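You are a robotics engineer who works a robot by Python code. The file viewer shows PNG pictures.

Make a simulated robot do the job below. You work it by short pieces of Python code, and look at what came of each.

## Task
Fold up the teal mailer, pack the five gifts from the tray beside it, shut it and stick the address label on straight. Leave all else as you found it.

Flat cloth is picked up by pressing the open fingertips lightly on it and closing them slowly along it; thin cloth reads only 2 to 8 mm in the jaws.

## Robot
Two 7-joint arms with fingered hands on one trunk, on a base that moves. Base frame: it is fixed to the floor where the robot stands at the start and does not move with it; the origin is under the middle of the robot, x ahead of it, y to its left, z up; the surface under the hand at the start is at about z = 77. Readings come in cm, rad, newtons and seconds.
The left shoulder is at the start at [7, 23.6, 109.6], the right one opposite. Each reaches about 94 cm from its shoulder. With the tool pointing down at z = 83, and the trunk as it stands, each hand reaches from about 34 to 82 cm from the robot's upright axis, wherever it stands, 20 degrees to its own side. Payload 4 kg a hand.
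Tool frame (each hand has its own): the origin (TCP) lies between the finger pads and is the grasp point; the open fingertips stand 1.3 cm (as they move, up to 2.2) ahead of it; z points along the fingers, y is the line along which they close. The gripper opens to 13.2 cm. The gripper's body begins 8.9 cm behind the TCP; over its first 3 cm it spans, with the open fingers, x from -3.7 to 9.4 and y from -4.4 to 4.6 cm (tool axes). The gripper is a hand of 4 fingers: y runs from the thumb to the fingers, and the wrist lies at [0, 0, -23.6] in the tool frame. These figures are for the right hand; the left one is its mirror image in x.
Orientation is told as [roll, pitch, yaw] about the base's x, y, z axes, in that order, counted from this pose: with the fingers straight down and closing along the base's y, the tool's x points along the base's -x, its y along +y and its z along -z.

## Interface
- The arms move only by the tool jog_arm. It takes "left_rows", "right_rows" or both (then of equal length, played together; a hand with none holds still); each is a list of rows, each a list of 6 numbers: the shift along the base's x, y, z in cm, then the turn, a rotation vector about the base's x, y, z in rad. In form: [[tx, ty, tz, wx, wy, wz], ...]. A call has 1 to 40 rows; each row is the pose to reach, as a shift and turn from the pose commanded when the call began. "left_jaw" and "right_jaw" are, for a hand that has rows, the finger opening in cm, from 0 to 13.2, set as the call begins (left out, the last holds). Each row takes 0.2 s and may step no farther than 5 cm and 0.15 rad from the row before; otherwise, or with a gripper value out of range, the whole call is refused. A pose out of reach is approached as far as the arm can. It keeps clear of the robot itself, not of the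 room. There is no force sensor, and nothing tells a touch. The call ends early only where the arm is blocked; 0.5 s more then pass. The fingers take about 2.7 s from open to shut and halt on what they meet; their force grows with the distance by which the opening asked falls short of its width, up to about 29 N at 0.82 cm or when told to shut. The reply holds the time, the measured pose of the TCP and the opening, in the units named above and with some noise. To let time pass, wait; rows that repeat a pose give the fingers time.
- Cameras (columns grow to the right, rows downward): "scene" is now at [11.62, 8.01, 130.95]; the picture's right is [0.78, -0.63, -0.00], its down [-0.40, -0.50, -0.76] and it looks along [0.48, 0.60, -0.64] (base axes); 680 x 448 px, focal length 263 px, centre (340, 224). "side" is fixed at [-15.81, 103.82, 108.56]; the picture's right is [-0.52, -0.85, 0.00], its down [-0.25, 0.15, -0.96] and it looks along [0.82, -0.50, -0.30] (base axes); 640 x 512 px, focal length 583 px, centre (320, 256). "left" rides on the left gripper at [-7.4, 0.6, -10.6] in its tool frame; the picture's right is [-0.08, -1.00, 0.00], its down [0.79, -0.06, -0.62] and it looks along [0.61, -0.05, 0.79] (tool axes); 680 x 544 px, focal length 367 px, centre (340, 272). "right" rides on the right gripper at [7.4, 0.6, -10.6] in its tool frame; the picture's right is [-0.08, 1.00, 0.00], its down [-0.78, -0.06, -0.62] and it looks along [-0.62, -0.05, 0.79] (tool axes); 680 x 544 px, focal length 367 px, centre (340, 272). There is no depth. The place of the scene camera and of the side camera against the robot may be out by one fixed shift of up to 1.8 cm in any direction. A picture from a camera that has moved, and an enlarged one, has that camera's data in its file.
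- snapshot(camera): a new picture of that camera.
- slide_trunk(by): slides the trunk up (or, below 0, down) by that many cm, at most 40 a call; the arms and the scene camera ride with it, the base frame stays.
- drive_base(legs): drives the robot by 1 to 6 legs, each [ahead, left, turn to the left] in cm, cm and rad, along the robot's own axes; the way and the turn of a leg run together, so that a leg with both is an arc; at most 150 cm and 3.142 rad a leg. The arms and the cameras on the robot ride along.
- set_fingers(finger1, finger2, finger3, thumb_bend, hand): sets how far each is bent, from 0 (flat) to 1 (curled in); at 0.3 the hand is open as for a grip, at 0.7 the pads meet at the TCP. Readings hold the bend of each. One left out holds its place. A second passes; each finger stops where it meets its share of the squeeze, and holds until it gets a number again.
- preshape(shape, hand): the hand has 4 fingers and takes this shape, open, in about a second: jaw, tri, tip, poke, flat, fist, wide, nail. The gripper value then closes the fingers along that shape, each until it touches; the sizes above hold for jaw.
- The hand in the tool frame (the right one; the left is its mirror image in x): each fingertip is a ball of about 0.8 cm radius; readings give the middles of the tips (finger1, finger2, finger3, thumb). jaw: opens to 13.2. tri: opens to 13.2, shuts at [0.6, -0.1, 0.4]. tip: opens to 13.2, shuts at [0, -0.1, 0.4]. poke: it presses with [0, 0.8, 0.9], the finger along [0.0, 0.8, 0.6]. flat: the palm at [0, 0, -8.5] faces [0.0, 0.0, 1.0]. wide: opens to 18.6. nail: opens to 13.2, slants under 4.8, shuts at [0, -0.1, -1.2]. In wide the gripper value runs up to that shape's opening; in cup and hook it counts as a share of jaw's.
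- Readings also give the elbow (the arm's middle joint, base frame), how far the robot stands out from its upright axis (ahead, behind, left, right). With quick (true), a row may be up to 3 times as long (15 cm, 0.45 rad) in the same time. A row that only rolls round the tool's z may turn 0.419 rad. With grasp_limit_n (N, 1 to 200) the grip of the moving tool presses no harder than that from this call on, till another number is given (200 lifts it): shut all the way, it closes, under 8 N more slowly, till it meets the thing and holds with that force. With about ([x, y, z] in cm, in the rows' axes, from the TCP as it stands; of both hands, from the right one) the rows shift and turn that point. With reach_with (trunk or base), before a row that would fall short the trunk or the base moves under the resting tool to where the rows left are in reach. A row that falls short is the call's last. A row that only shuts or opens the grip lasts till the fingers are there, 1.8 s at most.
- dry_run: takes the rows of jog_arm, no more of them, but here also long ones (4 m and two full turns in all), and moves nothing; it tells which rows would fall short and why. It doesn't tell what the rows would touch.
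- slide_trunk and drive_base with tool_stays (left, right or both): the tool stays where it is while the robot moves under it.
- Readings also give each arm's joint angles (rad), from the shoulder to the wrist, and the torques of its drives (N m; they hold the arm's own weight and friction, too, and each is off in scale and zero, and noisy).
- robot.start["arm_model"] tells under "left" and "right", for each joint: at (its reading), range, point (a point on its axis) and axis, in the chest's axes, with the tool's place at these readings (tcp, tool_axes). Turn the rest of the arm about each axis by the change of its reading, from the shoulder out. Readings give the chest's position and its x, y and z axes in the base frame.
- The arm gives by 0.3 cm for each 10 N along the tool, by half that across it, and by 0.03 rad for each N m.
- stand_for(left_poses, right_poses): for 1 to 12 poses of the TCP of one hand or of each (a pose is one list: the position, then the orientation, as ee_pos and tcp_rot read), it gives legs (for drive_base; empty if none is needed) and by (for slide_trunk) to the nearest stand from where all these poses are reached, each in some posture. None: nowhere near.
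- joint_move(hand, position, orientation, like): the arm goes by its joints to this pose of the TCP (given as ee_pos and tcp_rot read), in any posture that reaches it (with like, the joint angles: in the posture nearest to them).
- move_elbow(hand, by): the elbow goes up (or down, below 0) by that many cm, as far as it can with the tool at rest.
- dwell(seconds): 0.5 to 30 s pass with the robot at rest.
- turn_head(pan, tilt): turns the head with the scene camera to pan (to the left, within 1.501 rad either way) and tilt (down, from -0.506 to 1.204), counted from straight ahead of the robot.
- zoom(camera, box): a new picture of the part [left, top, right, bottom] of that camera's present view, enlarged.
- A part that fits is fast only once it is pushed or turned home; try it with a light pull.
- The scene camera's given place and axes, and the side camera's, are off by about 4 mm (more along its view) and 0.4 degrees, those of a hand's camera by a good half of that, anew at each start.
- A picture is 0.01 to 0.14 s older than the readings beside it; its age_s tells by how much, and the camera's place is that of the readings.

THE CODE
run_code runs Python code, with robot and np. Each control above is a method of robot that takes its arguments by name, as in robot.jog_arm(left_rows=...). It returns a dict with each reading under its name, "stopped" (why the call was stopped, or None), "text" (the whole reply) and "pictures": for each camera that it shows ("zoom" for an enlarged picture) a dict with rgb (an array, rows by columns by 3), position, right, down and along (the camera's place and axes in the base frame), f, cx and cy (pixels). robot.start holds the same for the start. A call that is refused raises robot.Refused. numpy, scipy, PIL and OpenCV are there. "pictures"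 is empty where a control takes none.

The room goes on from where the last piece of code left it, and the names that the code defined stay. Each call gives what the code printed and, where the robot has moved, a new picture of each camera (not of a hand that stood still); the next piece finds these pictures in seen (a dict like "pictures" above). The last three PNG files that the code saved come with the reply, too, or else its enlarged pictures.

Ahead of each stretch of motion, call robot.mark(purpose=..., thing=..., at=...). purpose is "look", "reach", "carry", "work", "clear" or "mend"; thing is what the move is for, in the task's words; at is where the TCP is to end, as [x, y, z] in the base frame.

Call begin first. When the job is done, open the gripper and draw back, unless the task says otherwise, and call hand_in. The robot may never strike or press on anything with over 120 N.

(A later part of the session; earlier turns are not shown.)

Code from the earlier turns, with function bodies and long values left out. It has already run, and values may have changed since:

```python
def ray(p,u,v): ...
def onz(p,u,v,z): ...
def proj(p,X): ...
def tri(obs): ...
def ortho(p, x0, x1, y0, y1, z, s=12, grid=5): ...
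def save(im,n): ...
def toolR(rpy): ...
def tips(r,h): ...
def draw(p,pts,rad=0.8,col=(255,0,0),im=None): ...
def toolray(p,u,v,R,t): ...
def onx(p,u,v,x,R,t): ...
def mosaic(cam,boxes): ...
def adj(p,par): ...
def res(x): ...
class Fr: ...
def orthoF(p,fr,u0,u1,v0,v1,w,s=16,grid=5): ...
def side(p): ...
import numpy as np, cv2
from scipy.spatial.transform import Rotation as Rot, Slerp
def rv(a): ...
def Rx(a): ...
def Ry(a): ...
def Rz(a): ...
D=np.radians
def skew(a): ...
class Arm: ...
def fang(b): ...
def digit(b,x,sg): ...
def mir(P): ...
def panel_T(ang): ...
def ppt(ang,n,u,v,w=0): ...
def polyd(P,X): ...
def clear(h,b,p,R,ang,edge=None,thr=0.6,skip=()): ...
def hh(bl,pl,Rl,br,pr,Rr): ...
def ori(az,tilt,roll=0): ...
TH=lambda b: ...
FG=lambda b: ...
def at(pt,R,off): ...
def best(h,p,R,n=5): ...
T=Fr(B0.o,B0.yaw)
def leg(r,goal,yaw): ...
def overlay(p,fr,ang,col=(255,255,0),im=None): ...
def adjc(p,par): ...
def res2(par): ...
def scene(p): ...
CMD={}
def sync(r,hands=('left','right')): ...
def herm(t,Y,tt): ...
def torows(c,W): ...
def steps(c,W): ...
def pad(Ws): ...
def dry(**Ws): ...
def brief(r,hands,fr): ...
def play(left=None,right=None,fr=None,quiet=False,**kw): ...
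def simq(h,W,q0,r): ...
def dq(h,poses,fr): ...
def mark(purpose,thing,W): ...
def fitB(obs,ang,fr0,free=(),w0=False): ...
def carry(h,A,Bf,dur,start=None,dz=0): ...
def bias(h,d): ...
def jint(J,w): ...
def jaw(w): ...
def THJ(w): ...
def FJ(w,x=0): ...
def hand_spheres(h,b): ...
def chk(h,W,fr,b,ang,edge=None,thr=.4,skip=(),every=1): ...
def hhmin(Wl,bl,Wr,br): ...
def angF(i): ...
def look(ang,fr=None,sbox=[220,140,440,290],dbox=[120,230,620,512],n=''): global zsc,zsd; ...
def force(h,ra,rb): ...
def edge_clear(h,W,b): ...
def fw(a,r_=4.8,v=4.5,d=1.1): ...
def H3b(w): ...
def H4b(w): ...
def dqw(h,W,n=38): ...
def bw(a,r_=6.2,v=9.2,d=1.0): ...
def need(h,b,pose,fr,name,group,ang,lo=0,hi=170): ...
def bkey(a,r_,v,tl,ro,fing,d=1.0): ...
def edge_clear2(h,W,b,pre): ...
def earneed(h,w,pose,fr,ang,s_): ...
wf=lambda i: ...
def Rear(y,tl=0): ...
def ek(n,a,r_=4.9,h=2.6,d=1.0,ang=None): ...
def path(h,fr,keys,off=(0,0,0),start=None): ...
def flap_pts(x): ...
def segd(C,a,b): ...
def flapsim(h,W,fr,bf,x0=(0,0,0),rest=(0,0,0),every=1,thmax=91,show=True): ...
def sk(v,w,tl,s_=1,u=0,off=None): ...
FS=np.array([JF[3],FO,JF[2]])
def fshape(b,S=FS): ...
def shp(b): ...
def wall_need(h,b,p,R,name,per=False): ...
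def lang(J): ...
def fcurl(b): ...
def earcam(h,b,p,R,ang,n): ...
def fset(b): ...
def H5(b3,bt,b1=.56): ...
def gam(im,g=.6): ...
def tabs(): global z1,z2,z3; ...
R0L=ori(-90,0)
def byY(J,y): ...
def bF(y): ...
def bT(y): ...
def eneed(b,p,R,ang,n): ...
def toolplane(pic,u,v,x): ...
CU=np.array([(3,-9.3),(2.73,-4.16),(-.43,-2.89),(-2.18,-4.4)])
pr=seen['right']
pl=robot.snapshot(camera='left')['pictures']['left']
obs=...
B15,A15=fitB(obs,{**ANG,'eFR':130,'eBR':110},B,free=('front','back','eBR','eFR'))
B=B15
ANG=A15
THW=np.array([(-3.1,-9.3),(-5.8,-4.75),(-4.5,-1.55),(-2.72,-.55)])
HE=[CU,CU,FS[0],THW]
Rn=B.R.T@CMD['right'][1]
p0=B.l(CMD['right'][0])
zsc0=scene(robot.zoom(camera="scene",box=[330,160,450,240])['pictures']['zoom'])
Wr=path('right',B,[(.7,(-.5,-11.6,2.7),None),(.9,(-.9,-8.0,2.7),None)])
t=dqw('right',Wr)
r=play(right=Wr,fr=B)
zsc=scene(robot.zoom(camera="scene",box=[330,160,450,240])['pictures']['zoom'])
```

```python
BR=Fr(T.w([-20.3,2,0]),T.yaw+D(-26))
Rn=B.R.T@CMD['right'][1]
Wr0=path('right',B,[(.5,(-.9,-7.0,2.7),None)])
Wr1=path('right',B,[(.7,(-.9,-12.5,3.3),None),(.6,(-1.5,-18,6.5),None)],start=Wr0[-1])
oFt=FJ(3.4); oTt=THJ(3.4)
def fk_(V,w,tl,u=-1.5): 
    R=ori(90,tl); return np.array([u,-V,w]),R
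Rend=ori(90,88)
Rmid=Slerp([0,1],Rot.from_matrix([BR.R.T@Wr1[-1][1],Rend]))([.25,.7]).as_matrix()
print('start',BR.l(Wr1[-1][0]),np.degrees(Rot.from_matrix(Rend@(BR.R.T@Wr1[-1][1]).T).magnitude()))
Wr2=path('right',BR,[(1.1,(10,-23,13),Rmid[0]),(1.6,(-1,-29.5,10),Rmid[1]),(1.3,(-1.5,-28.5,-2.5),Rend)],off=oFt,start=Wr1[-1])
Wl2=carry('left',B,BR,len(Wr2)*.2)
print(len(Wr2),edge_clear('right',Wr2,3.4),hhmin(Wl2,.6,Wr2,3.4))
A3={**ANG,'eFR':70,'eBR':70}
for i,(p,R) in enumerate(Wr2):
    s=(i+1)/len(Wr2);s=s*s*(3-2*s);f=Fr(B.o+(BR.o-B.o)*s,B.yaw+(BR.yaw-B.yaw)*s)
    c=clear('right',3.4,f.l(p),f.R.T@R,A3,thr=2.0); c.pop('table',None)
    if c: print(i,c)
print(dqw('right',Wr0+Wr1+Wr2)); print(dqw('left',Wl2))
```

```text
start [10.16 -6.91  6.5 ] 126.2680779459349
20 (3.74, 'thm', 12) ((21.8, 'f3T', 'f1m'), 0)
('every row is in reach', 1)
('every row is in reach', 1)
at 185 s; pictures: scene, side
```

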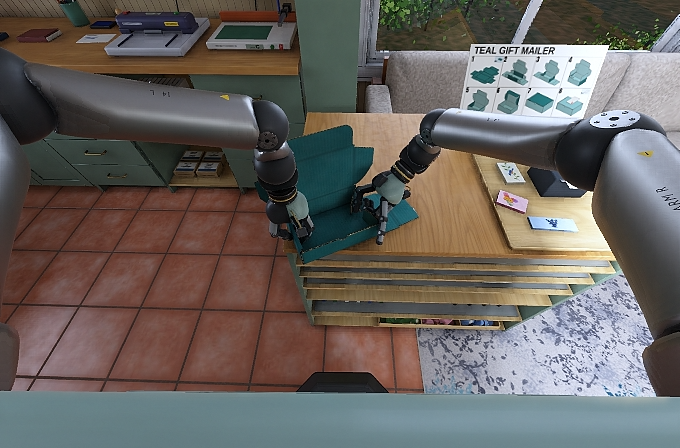

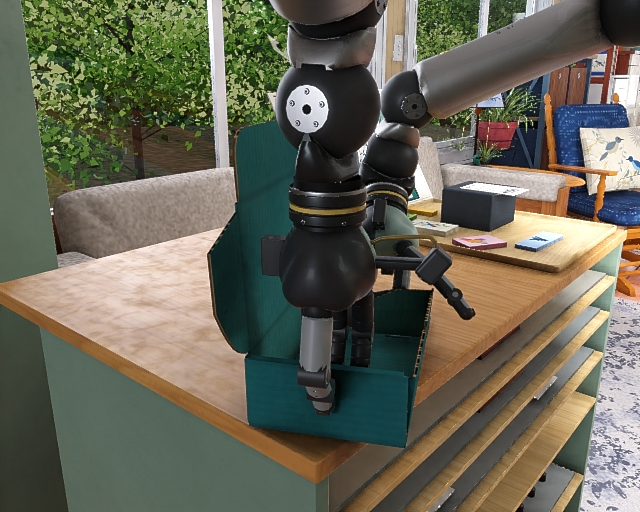

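```python
def tk(V,w,tl,u=-1.5):
    R=ori(90,tl); return at((u,-V,w),R,oFt)+R@oTt,R
def KA(): return [(.8,*tk(21.2,-3.2,88)),(.8,*tk(20.9,2.2,87)),(.9,*tk(18.6,7.3,82,-1.2))]
def KB(): return [(.8,*tk(15.2,10.0,74,-.8)),(.9,(-.3,-12.5,6.1),ori(90,60)),(.9,(0,-12.05,6.1),ori(90,40))]
def KC(): return [(.8,(0,-12.0,6.1),ori(90,19)),(.7,(0,-11.95,5.8),ori(90,7)),(1.2,(0,-11.8,3.0),ori(90,0))]
Wroll=path('right',BR,KA()+KB()+KC(),off=oTt,start=Wr2[-1])
print(len(Wroll),edge_clear('right',Wroll,3.4),dqw('right',Wr0+Wr1+Wr2+Wroll))
xs=flapsim('right',Wroll,BR,3.4,every=2)
for i,(p,R) in enumerate(Wroll):
    c=clear('right',3.4,BR.l(p),BR.R.T@R,{**A3,'eFR':90,'eBR':90,'oR':xs[i][0],'sR':xs[i][1],'iR':xs[i][2]},thr=.8,skip=('oR','sR','iR')); c.pop('table',None)
    if c: print(i,c)
RHo=ori(-90,22); oc=np.array([0,0,.45])
Wl3=path('left',BR,[(.3,(-.1,10.6,4.3),R0L),(.7,(-.3,10.5,9.3),R0L)],start=Wl2[-1],off=oc)
Wl4=path('left',BR,[(.8,(-1.2,4.0,8.3),ori(-90,14)),(.9,(-1.5,.3,2.0),RHo),(.5,(-1.5,.3,.4),RHo)],start=Wl3[-1],off=oc)
print(BR.l(Wl2[-1][0]),dqw('left',Wl2+Wl3+Wl4),hhmin([Wl4[-1]],0,Wroll,3.4))
for i,(p,R) in enumerate(Wl4):
    c=clear('left',0,BR.l(p),BR.R.T@R,A3,thr=.8); c.pop('table',None)
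    if c: print(i,c)
print(clear('left',0,BR.l(Wl4[-1][0]),BR.R.T@Wl4[-1][1],{**A3,'oR':90,'sR':45,'iR':45},thr=4))
```

```text
39 (1.11, 'f3T', 5) ('every row is in reach', 2)
0 [0. 0. 0.] []
2 [0. 0. 0.] []
4 [0. 0. 0.] []
6 [10.  5.  4.] [('i', 'f1d', 5.1, -0.0)]
8 [18.  9.  8.] [('i', 'f1d', 5.5, -0.0)]
10 [30. 12. 10.] [('i', 'f1T', 3.2, -0.0)]
12 [39. 18. 15.] [('i', 'f1T', 3.5, 0.0)]
14 [45. 24. 20.] [('i', 'f1T', 4.0, 0.0)]
16 [50. 31. 27.] [('i', 'f1T', 4.2, 0.0)]
18 [69. 29. 25.] [('o', 'thT', 6.5, 0.0), ('i', 'f1T', 3.7, 0.0)]
20 [83. 26. 22.] [('o', 'thT', 6.1, -0.0), ('i', 'f1T', 3.4, -0.0)]
22 [86. 31. 26.] [('o', 'thT', 6.0, 0.0), ('i', 'f1T', 3.3, -0.0)]
24 [87. 37. 31.] [('o', 'thT', 6.0, 0.0), ('i', 'f3T', 3.2, -0.0)]
26 [87. 44. 38.] [('o', 'thT', 6.0, -0.0), ('i', 'f1T', 3.2, -0.0)]
28 [88. 51. 45.] [('o', 'thT', 6.0, -0.0), ('i', 'f1T', 3.3, 0.0)]
30 [88. 57. 51.] [('o', 'thT', 5.9, -0.0), ('i', 'f3T', 3.4, -0.0)]
32 [88. 62. 56.] [('o', 'thT', 5.7, -0.0), ('i', 'f1T', 3.5, -0.0)]
34 [88. 69. 63.] [('o', 'thT', 4.8, 0.0), ('i', 'f3T', 3.9, -0.0)]
36 [89. 74. 71.] [('o', 'thT', 3.5, -0.0), ('i', 'f1T', 4.7, -0.0)]
38 [89. 76. 73.] [('o', 'thT', 2.9, -0.0), ('i', 'f1T', 5.2, -0.0)]
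32 {'eBR': ('thT', 0.76), 'eFR': ('thT', 0.77)}
33 {'eBR': ('thT', 0.65), 'eFR': ('thT', 0.69)}
34 {'eBR': ('thT', 0.59), 'eFR': ('thT', 0.64)}
35 {'eBR': ('thT', 0.54), 'eFR': ('thT', 0.58)}
36 {'eBR': ('thT', 0.5), 'eFR': ('thT', 0.53)}
37 {'eBR': ('thT', 0.47), 'eFR': ('thT', 0.49)}
38 {'eBR': ('thT', 0.46), 'eFR': ('thT', 0.48)}
[-0.21 10.37  4.4 ] ('every row is in reach', 1) ((1.8, 'f2m', 'f3m'), 38)
8 {'base': ('thT', 0.19)}
9 {'base': ('thT', -0.61)}
10 {'base': ('thT', -0.93)}
{'base': ('thT', -0.93), 'front': ('f1d', 2.01), 'eBL': ('thm', 3.14), 'eFL': ('thm', 2.59), 'oL': ('palm', 2.83), 'sL': ('thp', 2.22), 'iL': ('thm', 2.19), 'iR': ('f1m', 1.67), 'table': ('thT', -0.67)}
at 185 s; pictures: scene, side
```

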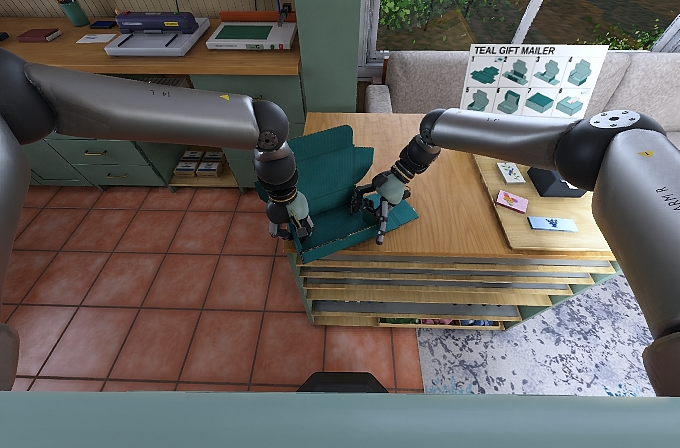

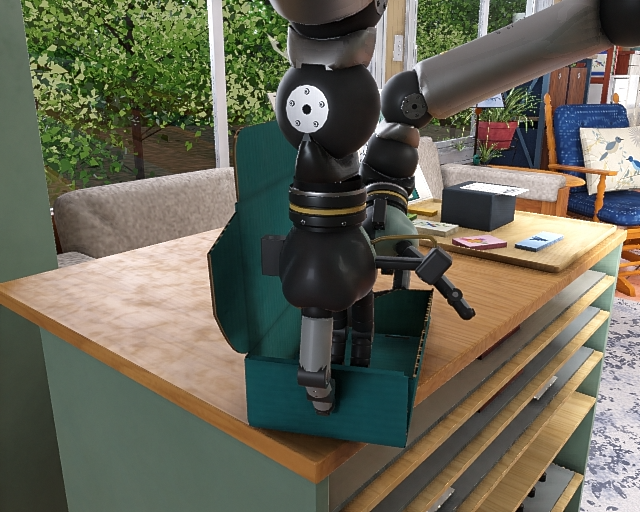

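```python
r=play(right=Wr0,fr=B,quiet=True)
zsc=scene(robot.zoom(camera="scene",box=[330,160,450,240])['pictures']['zoom']); save(overlay(zsc,B,{**ANG,'eFR':110,'eBR':138},im=gam(zsc['rgb'])),'a.png')
mark('clear','right ears of the teal mailer',Wr1)
r=play(right=Wr1,fr=B,quiet=True)
zsc=scene(robot.zoom(camera="scene",box=[330,160,450,240])['pictures']['zoom']); save(overlay(zsc,B,A3,im=gam(zsc['rgb'])),'b.png')
if not r['stopped']:
    mark('carry','teal mailer',Wl2)
    r=play(left=Wl2,right=Wr2,fr=BR,right_jaw=3.4)
    zsc=scene(robot.zoom(camera="scene",box=[270,140,470,300])['pictures']['zoom']); save(overlay(zsc,BR,A3,im=gam(zsc['rgb'])),'c.png')
```

```text
clock 193.0
left tcp [-0.27 10.59  4.42] err [-0.06  0.22  0.02] rot err [-0.17  0.11 -0.07] w 0.65 [0.69, 0.69, 0.69, 0.68]
   tips [[-2.61, 9.52, 3.91], [-0.27, 9.61, 3.99], [2.05, 9.7, 3.92], [-0.32, 11.7, 4.09]] 
   q [1.763, 0.152, -2.143, 1.332, -1.079, 0.309, 0.756] tq [21.91, 0.92, 8.27, -0.7, -0.12, 0.03, -0.16]
right tcp [ -1.49 -29.23  -4.77] err [ 0.01 -0.15  0.14] rot err [-0.05  0.11  0.02] w 3.37 [0.6, 0.6, 0.6, 0.6]
   tips [[-3.72, -28.61, -2.33], [-1.46, -28.65, -2.28], [0.72, -28.61, -2.28], [-1.56, -28.97, -7.3]] 
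   q [-0.246, 0.955, -0.374, 1.395, -0.534, 1.037, 0.251] tq [3.13, 13.78, 4.53, 2.15, 0.03, 1.23, 0.08]
at 193 s; pictures: scene, right, left, side, a.png, b.png, c.png
```

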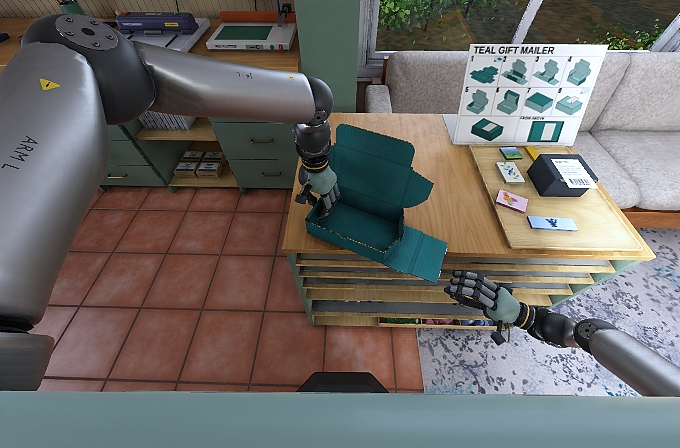

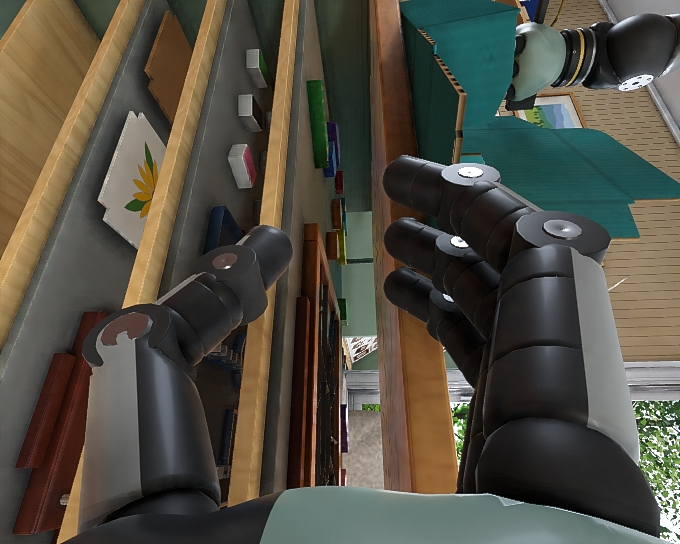

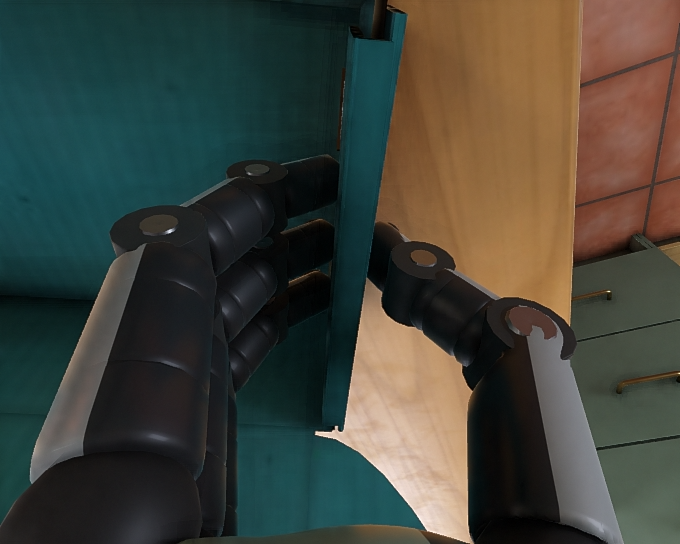

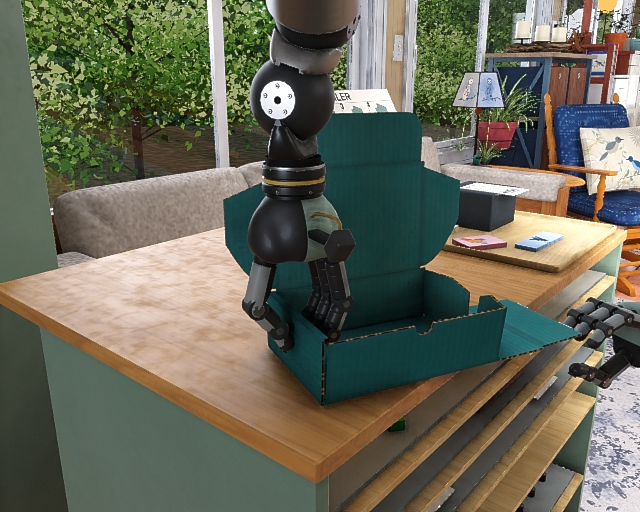

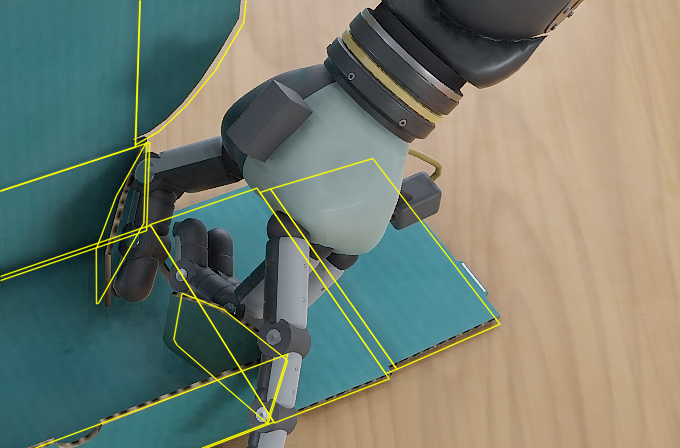

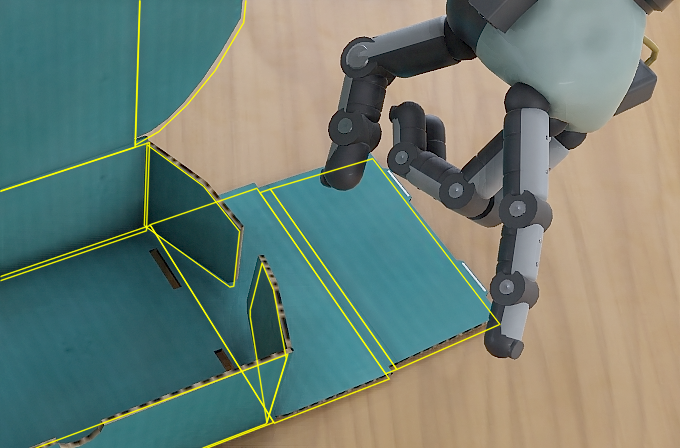

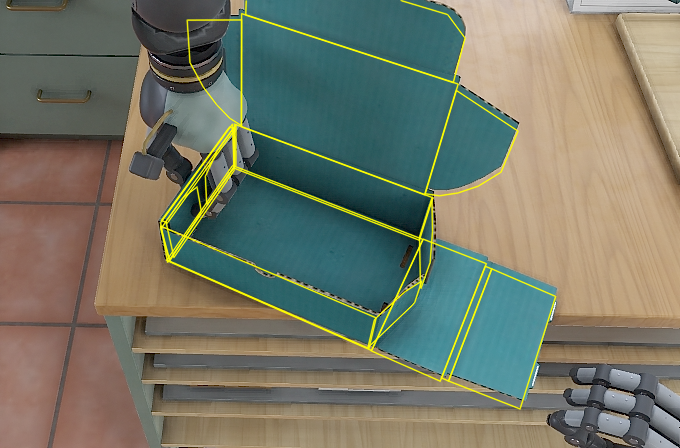

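```python
B=BR; ANG=A3
oH=THJ(0)
Wl3=path('left',B,[(.4,(-.3,10.55,4.6),R0L),(.7,(-.4,10.4,9.4),R0L)],off=oc)
robot.mark(purpose='reach',thing='base of the teal mailer',at=[float(x) for x in B.w([-1.5,1.0,1.2])])
r=play(left=Wl3,fr=B,left_jaw=3.0,quiet=True)
Wl4=path('left',B,[(.8,(-1.2,4.8,8.0),ori(-90,14)),(.9,(-1.5,1.6,1.9),RHo),(.6,(-1.5,1.6,.3),RHo)],off=oH)
chk('left',Wl4[:-3],B,1.0,ANG,thr=.4)
r=play(left=Wl4,fr=B,left_jaw=0.3); print(r['left_fingertips'])
zsc=scene(robot.zoom(camera="scene",box=[290,170,460,282])['pictures']['zoom']); save(overlay(zsc,B,ANG,im=gam(zsc['rgb'])),'a.png')
zsd=side(robot.zoom(camera="side",box=[300,200,600,440])['pictures']['zoom']); save(overlay(zsd,B,ANG,im=gam(zsd['rgb'])),'b.png')
```

```text
left 8 {'base': ('thT', 0.24)}
clock 197.6
left tcp [-1.59  1.09  1.47] err [-0.09  0.18  0.48] rot err [ 0.06 -0.11 -0.36] w 0.0 [0.78, 0.68, 0.79, 0.74]
   tips [[-3.88, 2.1, 1.32], [-1.64, -0.22, 1.22], [0.68, 2.12, 1.35], [-1.57, 0.87, 1.6]] 
   q [1.604, 0.244, -2.025, 1.372, -0.881, 0.408, 0.738] tq [17.43, -0.53, 6.1, -0.51, 0.38, -1.33, -0.11]
[[-2.3, -0.98, -0.24], [-0.04, 1.12, 0.72], [2.26, -1.01, -0.27], [0.02, 0.25, -0.04]]
at 198 s; pictures: scene, left, side, a.png, b.png
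```

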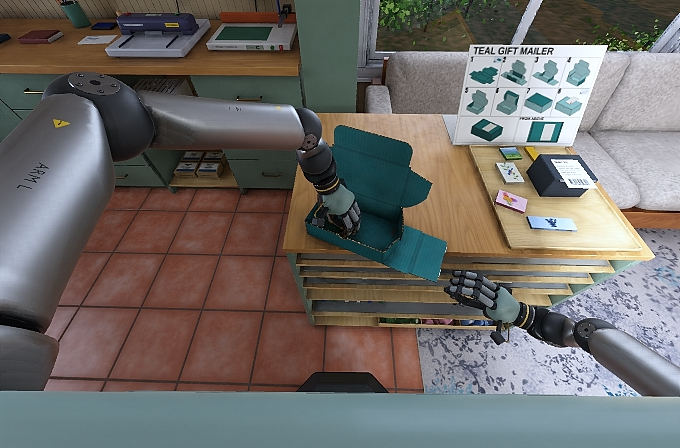

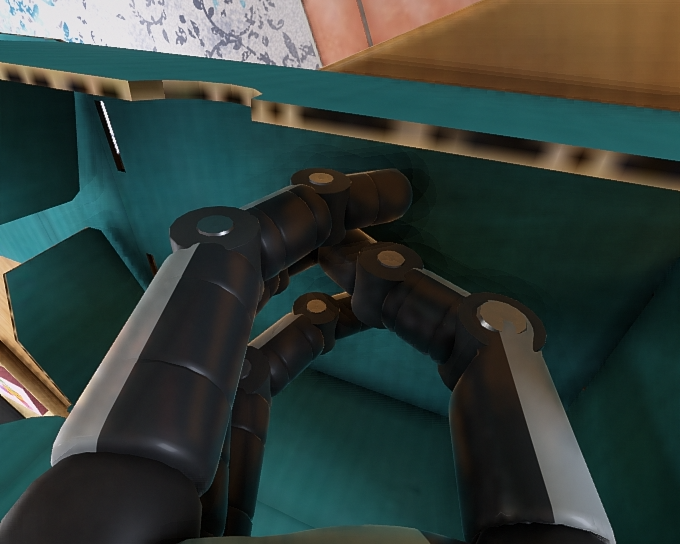

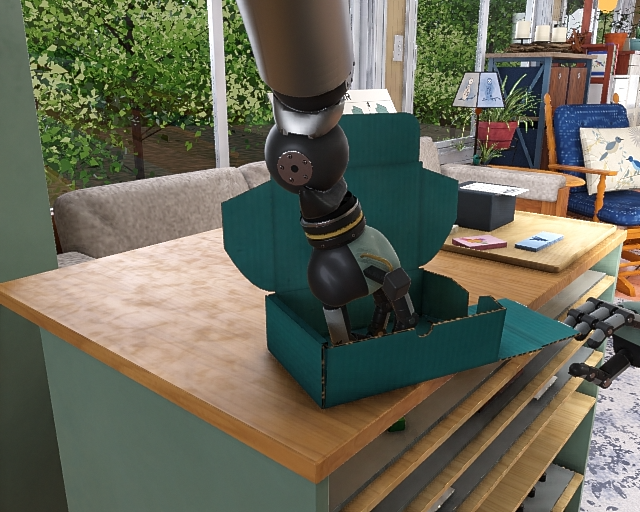

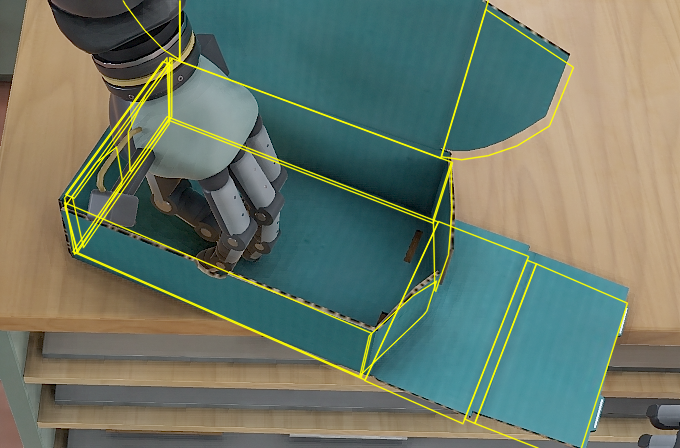

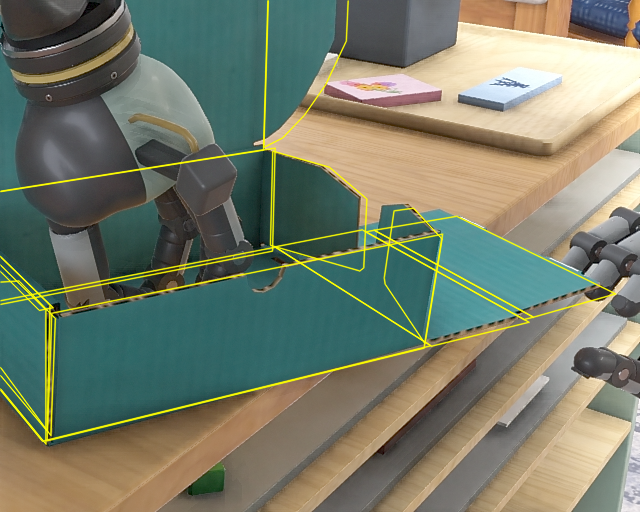

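```python
pl=seen['left']
obs=[(zsc,629,286,'iR',(6.3,-24.25,.15)),(zsc,529,246,'oR',(6.95,-17.3,.15)),(zsc,464,414,'oR',(-6.95,-17.3,.15)),(zsc,417,232,'base',(5.05,-10.33,.15)),(zsc,408,262,'base',(2.2,-10.33,.15)),
(pl,122,171,'base',(-2.2,-10.33,.15)),(pl,153,254,'base',(2.2,-10.33,.15)),(zsd,598,286,'iR',(-6.3,-24.25,.15)),(zsd,48,444,'base',(-7.1,10.9,-.1)),(zsc,59,202,'front',(-13.3,10.5,0)),(zsc,372,327,'front',(-13.3,-10.5,0)),(zsc,451,152,'back',(13.3,-10.5,0))]
B16,A16=fitB(obs,ANG,B,free=('front','back')); print(B.l(B16.o),np.degrees(B16.yaw-B.yaw))
B=B16; ANG=A16
WA=path('right',B,KA()+KB()[:1],off=oTt)
print(edge_clear('right',WA,3.4),dqw('right',WA))
Wl=path('left',B,[(.8,B.l(CMD['left'][0])+[0,0,-.25],None)])
mark('work','right side wall of the teal mailer',WA)
r=play(right=WA,left=Wl,fr=B)
zsc=scene(robot.zoom(camera="scene",box=[320,170,460,282])['pictures']['zoom']); save(gam(zsc['rgb']),'a.png')
zsd=side(robot.zoom(camera="side",box=[380,220,600,396])['pictures']['zoom']); save(gam(zsd['rgb']),'b.png')
```

```text
fit [-19.86   2.1    0.  ] -24.35 {'front': 85.3, 'back': 86.2, 'lid': 0.7, 'eBL': 90, 'eFL': 90, 'eFR': 70, 'eBR': 70, 'oL': 90, 'sL': 90, 'iL': 90} res [0.35 0.25 0.18 0.27 0.11 0.18 0.41 0.08 0.4  0.28 0.09 0.1 ]
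[0.35 0.28 0.  ] 1.65303721278535
(0.11, 'f3T', 5) ('every row is in reach', 1)
clock 203.6
left tcp [-1.77  0.95  1.35] err [0.06 0.27 0.61] rot err [ 0.17 -0.06 -0.13] w 0.0 [0.78, 0.68, 0.78, 0.73]
   tips [[-4.04, 2.02, 1.21], [-1.85, -0.36, 1.1], [0.51, 1.77, 1.26], [-1.76, 0.73, 1.48]] 
   q [1.604, 0.241, -2.025, 1.365, -0.881, 0.41, 0.737] tq [15.26, -1.67, 5.83, 1.31, -0.07, -0.13, -0.1]
right tcp [ -0.67 -16.33   7.83] err [0.13 0.02 0.03] rot err [-0.43  0.17 -0.03] w 3.48 [0.59, 0.6, 0.6, 0.59]
   tips [[-2.95, -14.98, 10.13], [-0.64, -15.15, 10.1], [1.54, -15.12, 10.08], [-0.67, -16.77, 5.22]] 
   q [-0.147, 1.014, -0.209, 1.967, -0.611, 0.361, 0.67] tq [6.74, 9.6, 5.54, 4.28, 1.19, 1.42, 0.06]
at 204 s; pictures: scene, right, left, side, a.png, b.png
```

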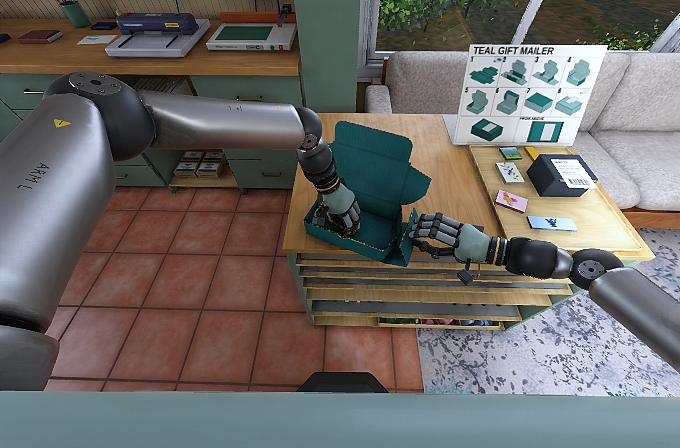

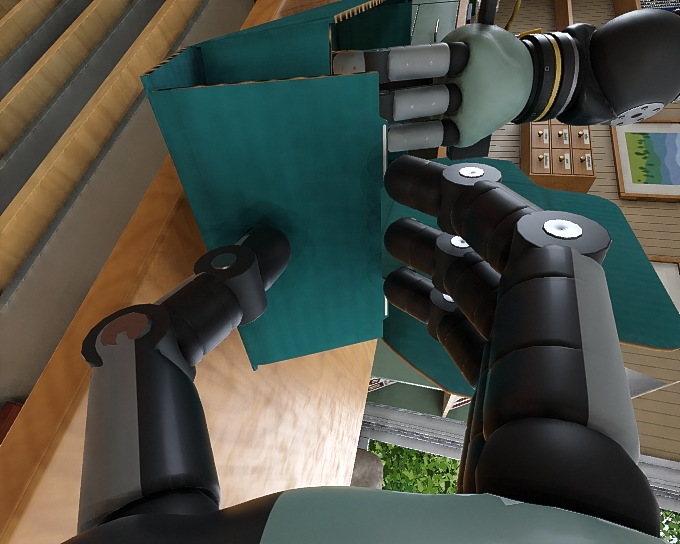

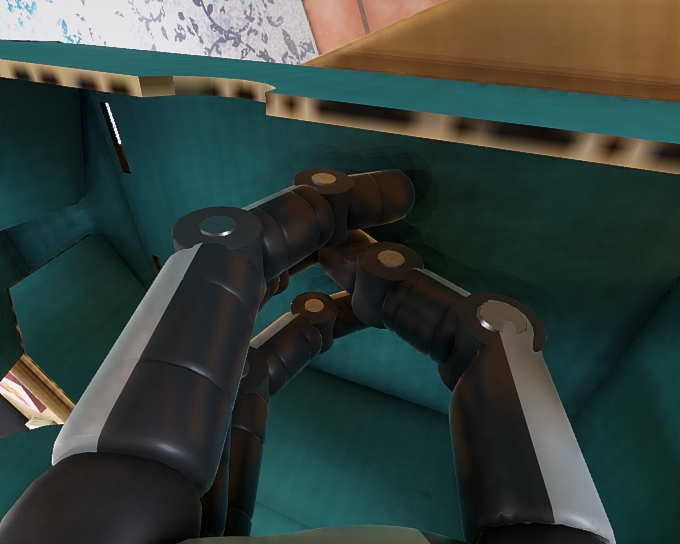

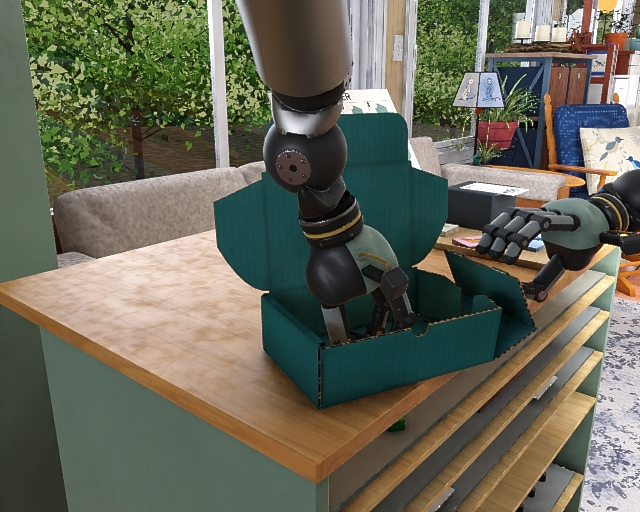

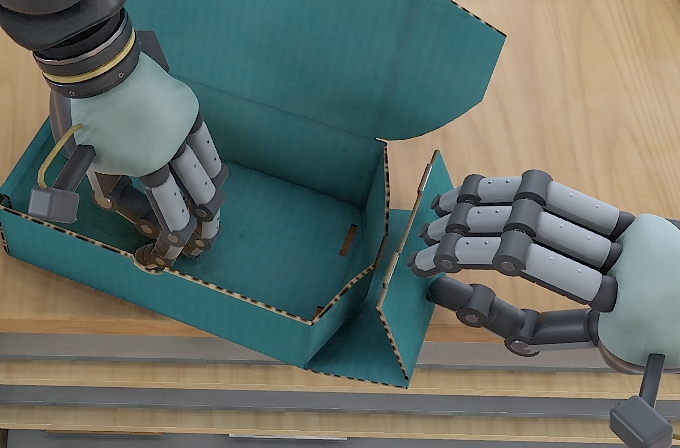

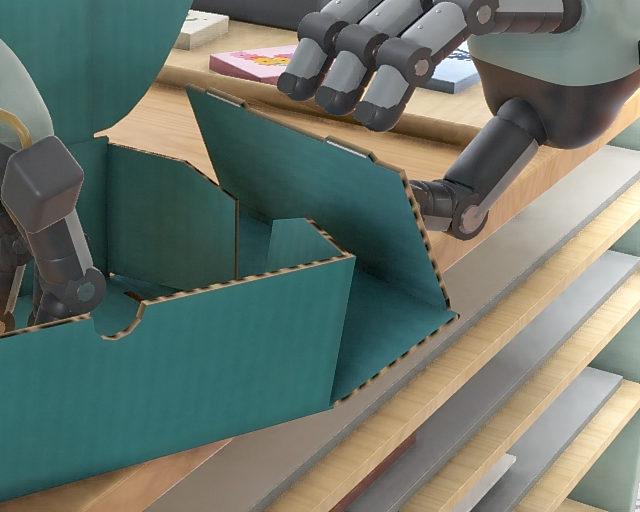

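```python
pl=seen['left']; pr=seen['right']
obs=[(zsc,354,226,'base',(5.05,-10.33,.15)),(zsc,343,255,'base',(2.2,-10.33,.15)),(pl,127,173,'base',(-2.2,-10.33,.15)),(pl,158,256,'base',(2.2,-10.33,.15)),
(zsc,311,322,'front',(-13.3,-10.5,0)),(zsd,354,256,'front',(-13.3,-10.5,0)),(zsc,386,141,'back',(13.3,-10.5,0)),(zsd,108,138,'back',(13.3,-10.5,0)),(zsd,331,407,'base',(-7.0,-10.7,-.1)),(zsc,305,368,'base',(-7.0,-10.7,-.1)),
(zsc,407,387,'oR',(-6.95,-17.3,0)),(zsd,459,316,'oR',(-6.95,-17.3,0)),(pr,141,76,'oR',(-6.95,-17.3,0)),(pr,253,370,'oR',(6.95,-17.3,-.1)),
(zsc,437,150,'iR',(6.3,-24.25,0)),(zsc,378,305,'iR',(-6.3,-24.25,0)),(zsd,186,85,'iR',(6.3,-24.25,0)),(zsd,402,170,'iR',(-6.3,-24.25,0)),(pr,378,72,'iR',(-6.3,-24.25,-.1)),
(zsd,237,199,'eBR',(11.6,-16.95,0)),(zsd,237,277,'eBR',(7.37,-16.85,0)),(zsc,385,236,'eBR',(11.6,-16.95,0)),(zsd,273,220,'eFR',(-11.6,-16.95,0)),(zsc,373,267,'eFR',(-11.6,-16.95,0))]
B17,A17=fitB(obs,{**ANG,'oR':25,'sR':48,'iR':48},B,free=('front','back','oR','iR','eBR','eFR')); print(B.l(B17.o),np.degrees(B17.yaw-B.yaw))
save(overlay(zsd,B17,A17,im=gam(zsd['rgb'])),'a.png'); save(overlay(pr,B17,A17,im=gam(pr['rgb'])),'b.png')
print(B17.l(tips(r,'right')).round(2))
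z=robot.zoom(camera='left',box=[0,120,200,320])['pictures']['zoom']; save(gam(z['rgb'],.45),'c.png')
for n,s in(('eBR',1),('eFR',-1)): print(n,ppt(A17,n,s*7.25,-16.7).round(2),ppt(A17,n,s*7.5,-16.95).round(2))
```

```text
fit [-19.62   2.3    0.  ] -23.05 {'front': 84.7, 'back': 83.6, 'lid': 0.7, 'eBL': 90, 'eFL': 90, 'eFR': 72.1, 'eBR': 69.9, 'oL': 90, 'sL': 90, 'iL': 90, 'oR': 22.5, 'sR': 48, 'iR': 49.6} res [0.19 0.05 0.13 0.34 0.11 0.07 0.1  0.18 0.12 0.03 0.16 0.12 0.23 0.2  0.1  0.22 0.15 0.2  0.07 0.14 0.68 0.38 0.11 0.18]
[0.14 0.28 0.  ] 1.292298418553872
[[ -3.43 -15.19  10.13]
 [ -1.13 -15.41  10.1 ]
 [  1.05 -15.42  10.08]
 [ -1.19 -17.03   5.22]]
eBR [  1.2  -12.66   1.14] [  0.99 -12.75   1.42]
eFR [ -1.11 -12.44   1.04] [ -0.89 -12.52   1.31]
at 206 s; pictures: a.png, b.png, c.png
```

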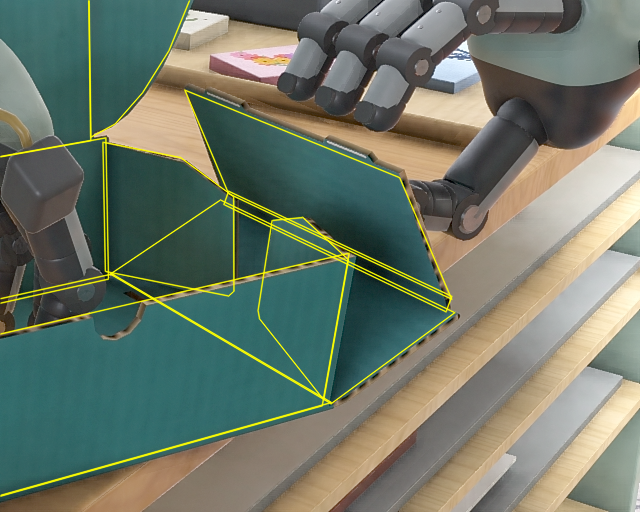

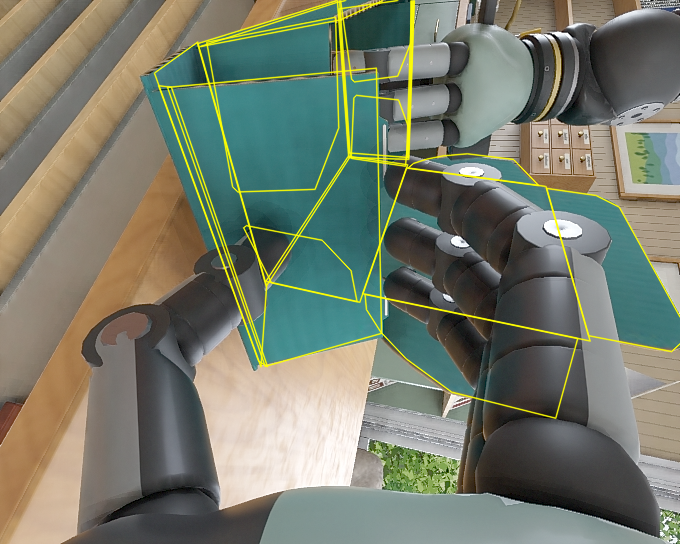

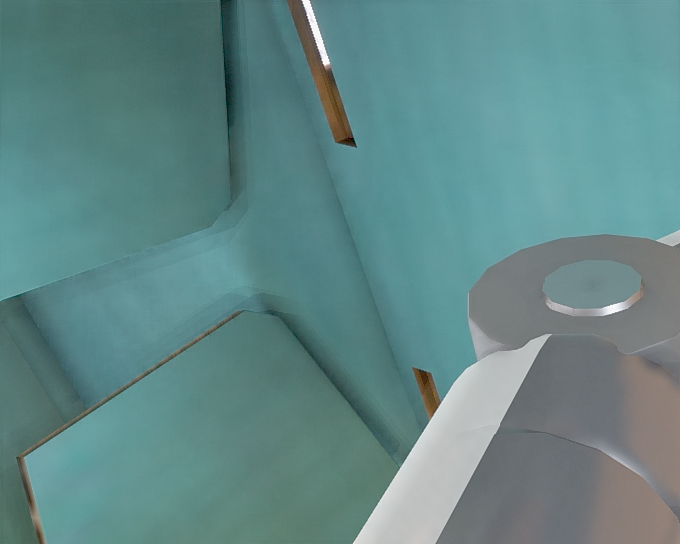

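```python
B=B17; ANG=A17
def K_(dt,V,w,tl,u=-.5): return (dt,(u,-V,w),ori(90,tl))
def simshow(W,jw,x0,rest,thmax=91,every=1):
    xs=flapsim('right',W,B,jw,x0=x0,rest=rest,thmax=thmax,show=False)
    for i,((p,R),x) in enumerate(zip(W,xs)):
        if i%every: continue
        j=jw(i) if callable(jw) else jw; pp,RR=B.l(p),B.R.T@R
        a={**ANG,'oR':x[0],'sR':x[1],'iR':x[2]}
        c=clear('right',j,pp,RR,a,thr=.25); c.pop('table',None)
        e=ppt(a,'iR',0,-24.5)
        print(i,x.round(0),'th',(pp+RR@THJ(j))[1:].round(1),'f',(pp+RR@FJ(j))[1:].round(1),'edge',e[1:].round(1),c)
    return xs
KS1=[K_(.6,17.7,6.5,68,-.9),K_(.6,18.9,5.8,52,-.6),K_(.7,18.9,3.2,37),K_(.5,17.8,1.65,33)]
WS1=path('right',B,KS1,off=oTt)
xs=simshow(WS1,3.4,(22.5,48,49.6),(0,23,23),thmax=23)
print(edge_clear('right',WS1,3.4),dqw('right',WS1))
```

```text
0 [23. 47. 42.] th [-17.1   5.5] f [-15.5  10.3] edge [-14.5   9.3] {'iR': ('thT', -0.0)}
1 [23. 41. 39.] th [-17.4   6.2] f [-15.6  10.9] edge [-15.6   9.7] {'iR': ('thT', -0.0)}
2 [21. 39. 37.] th [-17.7   6.5] f [-15.7  11.1] edge [-16.4   9.6] {'iR': ('thT', 0.0)}
3 [19. 37. 35.] th [-18.1   6.4] f [-15.8  10.9] edge [-17.1   9.4] {'iR': ('thT', -0.0)}
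4 [17. 35. 33.] th [-18.7   6.1] f [-15.8  10.3] edge [-18.    9.1] {'iR': ('thT', -0.0)}
5 [16. 33. 32.] th [-18.9   5.8] f [-15.7   9.7] edge [-18.4   9. ] {'iR': ('thT', 0.0)}
6 [16. 33. 31.] th [-18.9   5.2] f [-15.3   8.8] edge [-18.6   8.9] {'iR': ('thT', -0.0)}
7 [16. 31. 30.] th [-18.9   4.4] f [-15.1   7.7] edge [-18.9   8.8] {'iR': ('thT', 0.0)}
8 [16. 29. 28.] th [-18.9   3.6] f [-14.8   6.6] edge [-19.5   8.6] {'iR': ('thT', 0.0)}
9 [15. 28. 26.] th [-18.8   2.8] f [-14.6   5.7] edge [-20.    8.4] {'iR': ('thT', 0.0)}
10 [18. 25. 23.] th [-18.2   2. ] f [-13.9   4.7] edge [-20.1   8.6] {'sR': ('thT', 0.0), 'iR': ('thT', 0.0)}
11 [18. 23. 23.] th [-17.8   1.7] f [-13.5   4.3] edge [-20.4   8.4] {'eBR': ('f3T', -0.1), 'eFR': ('f2T', 0.22), 'oR': ('thT', -0.0), 'sR': ('thT', -0.05), 'iR': ('thT', 0.02)}
(0.86, 'thT', 11) ('every row is in reach', 1)
at 208 s; pictures: scene, side
```

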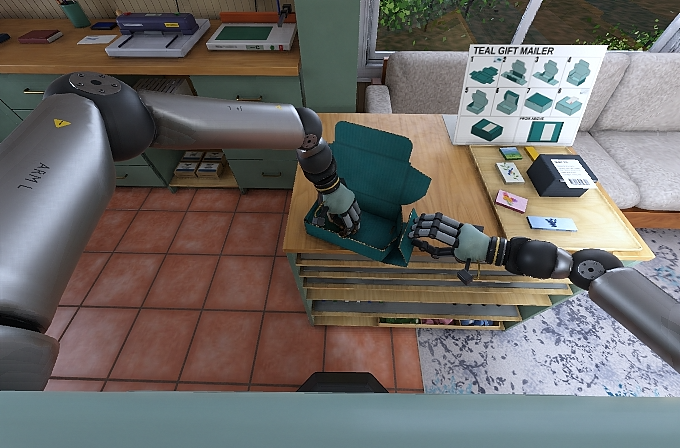

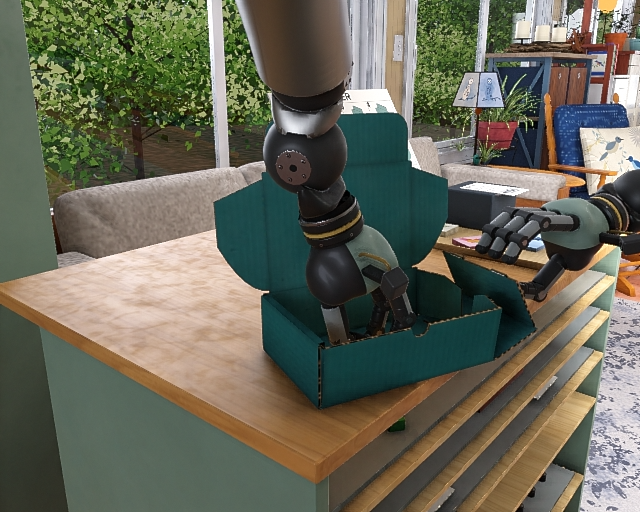

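```python
robot.mark(purpose='mend',thing='right ears and side wall of the teal mailer',at=[float(x) for x in WS1[-1][0]])
r=play(right=WS1,fr=B)
def lookR(a):
    global zsc,zsd
    zsc=scene(robot.zoom(camera="scene",box=[320,170,460,282])['pictures']['zoom']); save(overlay(zsc,B,a,im=gam(zsc['rgb'])),'a.png')
    zsd=side(robot.zoom(camera="side",box=[380,220,600,396])['pictures']['zoom']); save(overlay(zsd,B,a,im=gam(zsd['rgb'])),'b.png')
lookR({**ANG,'oR':18,'sR':20,'iR':20})
```

```text
clock 210.7
right tcp [ -0.37 -15.91   3.55] err [ 0.13 -0.12  0.17] rot err [-0.11  0.29  0.11] w 3.63 [0.59, 0.6, 0.6, 0.58]
   tips [[-2.7, -13.55, 4.43], [-0.35, -13.54, 4.5], [1.83, -13.51, 4.46], [-0.37, -18.11, 1.76]] 
   q [0.543, 0.953, -0.642, 2.007, -1.243, -0.232, 1.063] tq [12.35, 6.23, 6.44, 2.07, 1.14, 0.71, 0.07]
at 211 s; pictures: scene, right, side, a.png, b.png
```

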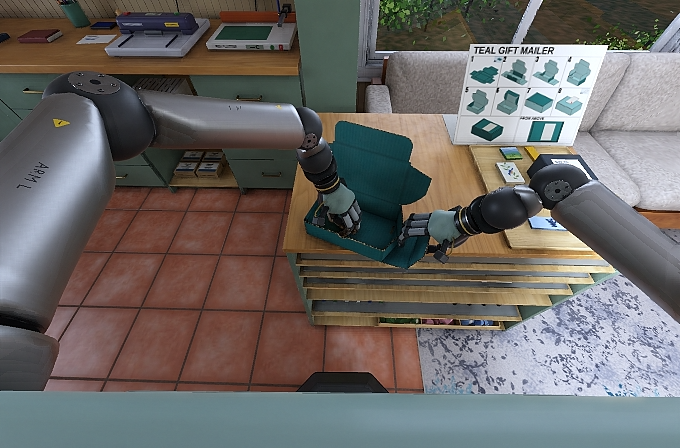

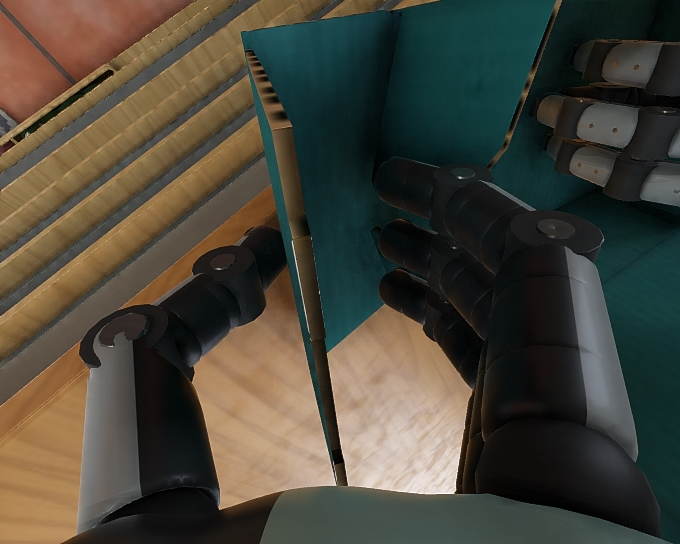

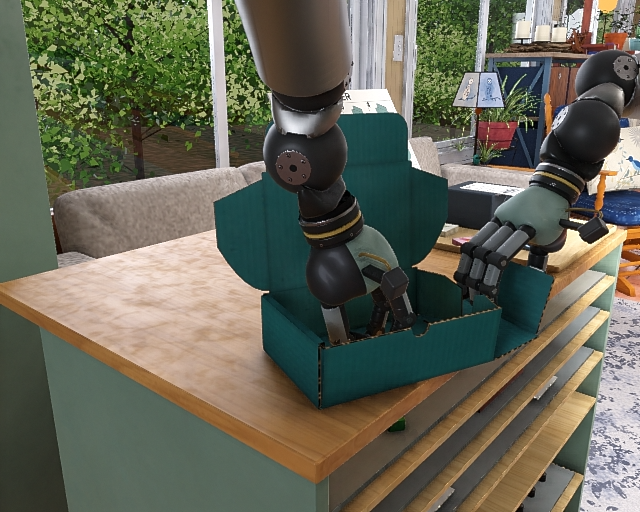

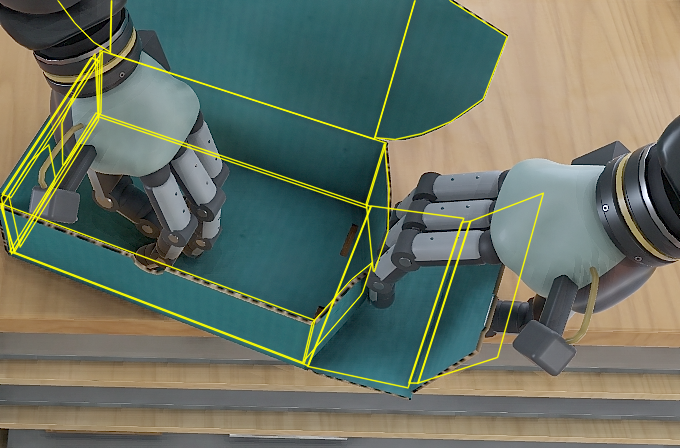

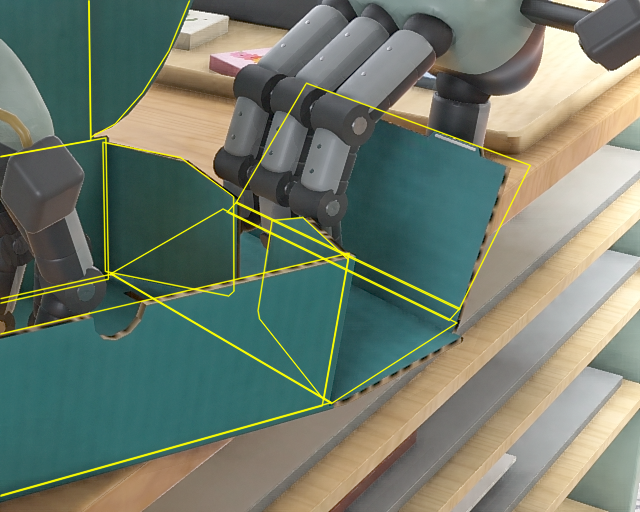

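```python
KS2=[K_(.6,17.35,3.1,23,-.3),K_(.5,16.4,3.9,15,-.2),K_(.5,15.3,3.9,16,-.2)]
KS3=[K_(.7,13.9,5.0,26,-.1),K_(.8,12.35,5.9,38,0)]
WS2=path('right',B,KS2,off=oTt); WS3=path('right',B,KS3,off=oTt,start=WS2[-1])
xs=simshow(WS2+WS3,3.4,(12,30,30),(0,27,27))
for p,R in WS2[::2]+WS2[-1:]: print(eneed(3.4,B.l(p),B.R.T@R,ANG,'eFR'),eneed(3.4,B.l(p),B.R.T@R,ANG,'eBR'))
print(edge_clear('right',WS2+WS3,3.4),dqw('right',WS2+WS3),hhmin([CMD['left']],0,WS2+WS3,3.4))
```

```text
0 [11. 60. 27.] th [-17.7   1.9] f [-13.3   4.4] edge [-16.5   8.5] {'eBR': ('f3T', -0.23), 'eFR': ('f2T', 0.13), 'oR': ('thT', -0.16), 'sR': ('thT', -0.61), 'iR': ('thT', -0.61)}
1 [ 0. 64. 58.] th [-17.6   2.6] f [-13.    4.7] edge [-14.1   6.3] {'eBR': ('f3d', -0.57), 'eFR': ('f1d', -0.08), 'iR': ('thT', -0.0)}
2 [ 0. 62. 57.] th [-17.4   3.1] f [-12.6   4.9] edge [-14.4   6.4] {'eBR': ('f3d', -0.93), 'eFR': ('f1d', -0.5), 'iR': ('thT', 0.0)}
3 [ 0. 62. 58.] th [-17.    3.5] f [-12.2   5. ] edge [-14.2   6.3] {'eBR': ('f3T', -0.67), 'eFR': ('f1d', -0.97), 'iR': ('thT', -0.0)}
4 [ 0. 64. 60.] th [-16.6   3.8] f [-11.7   5.1] edge [-13.9   6.1] {'eBR': ('f3T', -0.2), 'eFR': ('f1T', -0.57), 'iR': ('thT', -0.0)}
5 [ 0. 67. 63.] th [-16.2   3.9] f [-11.2   5.1] edge [-13.4   5.8] {'eBR': ('f3T', 0.23), 'eFR': ('f1T', -0.12), 'iR': ('thT', -0.0)}
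6 [ 0. 70. 67.] th [-15.6   3.9] f [-10.7   5.1] edge [-12.8   5.3] {'iR': ('thT', -0.0)}
7 [ 0. 71. 68.] th [-15.3   3.9] f [-10.4   5.2] edge [-12.5   5. ] {'iR': ('thT', 0.0)}
8 [ 0. 71. 68.] th [-15.1   4.1] f [-10.2   5.4] edge [-12.5   5. ] {'iR': ('thT', -0.0)}
9 [ 0. 71. 69.] th [-14.6   4.4] f [-9.9  6.1] edge [-12.5   5. ] {'iR': ('thT', -0.0)}
10 [ 2. 71. 69.] th [-14.1   4.8] f [-9.5  6.8] edge [-12.3   5. ] {'iR': ('thT', 0.0)}
11 [ 4. 71. 69.] th [-13.7   5.1] f [-9.1  7.4] edge [-12.1   5.1] {'iR': ('thT', 0.0)}
12 [ 6. 71. 69.] th [-13.2   5.4] f [-8.8  8. ] edge [-11.9   5.1] {'iR': ('thT', 0.0)}
13 [ 8. 71. 69.] th [-12.7   5.7] f [-8.5  8.5] edge [-11.8   5.2] {'iR': ('thT', 0.0)}
14 [10. 71. 69.] th [-12.4   5.9] f [-8.3  8.8] edge [-11.7   5.2] {'iR': ('thT', 0.0)}
15 [10. 71. 69.] th [-12.4   5.9] f [-8.3  8.9] edge [-11.7   5.2] {'iR': ('thT', 0.0)}
(73.0, 'f2T', [-10.6, -17.9]) (74.0, 'f3T', [10.6, -16.6])
(80.0, 'f1d', [-12.1, -15.7]) (81.0, 'f3d', [11.9, -16.3])
(92.0, 'f1d', [-13.0, -15.5]) (92.0, 'f3d', [12.1, -16.0])
(104.0, 'f1d', [-12.3, -15.3]) (103.0, 'f3d', [12.1, -15.8])
(107.0, 'f1d', [-12.3, -15.4]) (106.0, 'f3d', [12.1, -15.9])
(1.14, 'thT', 0) ('every row is in reach', 1) ((5.5, 'f2T', 'f3m'), 14)
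at 213 s; pictures: scene, side
```

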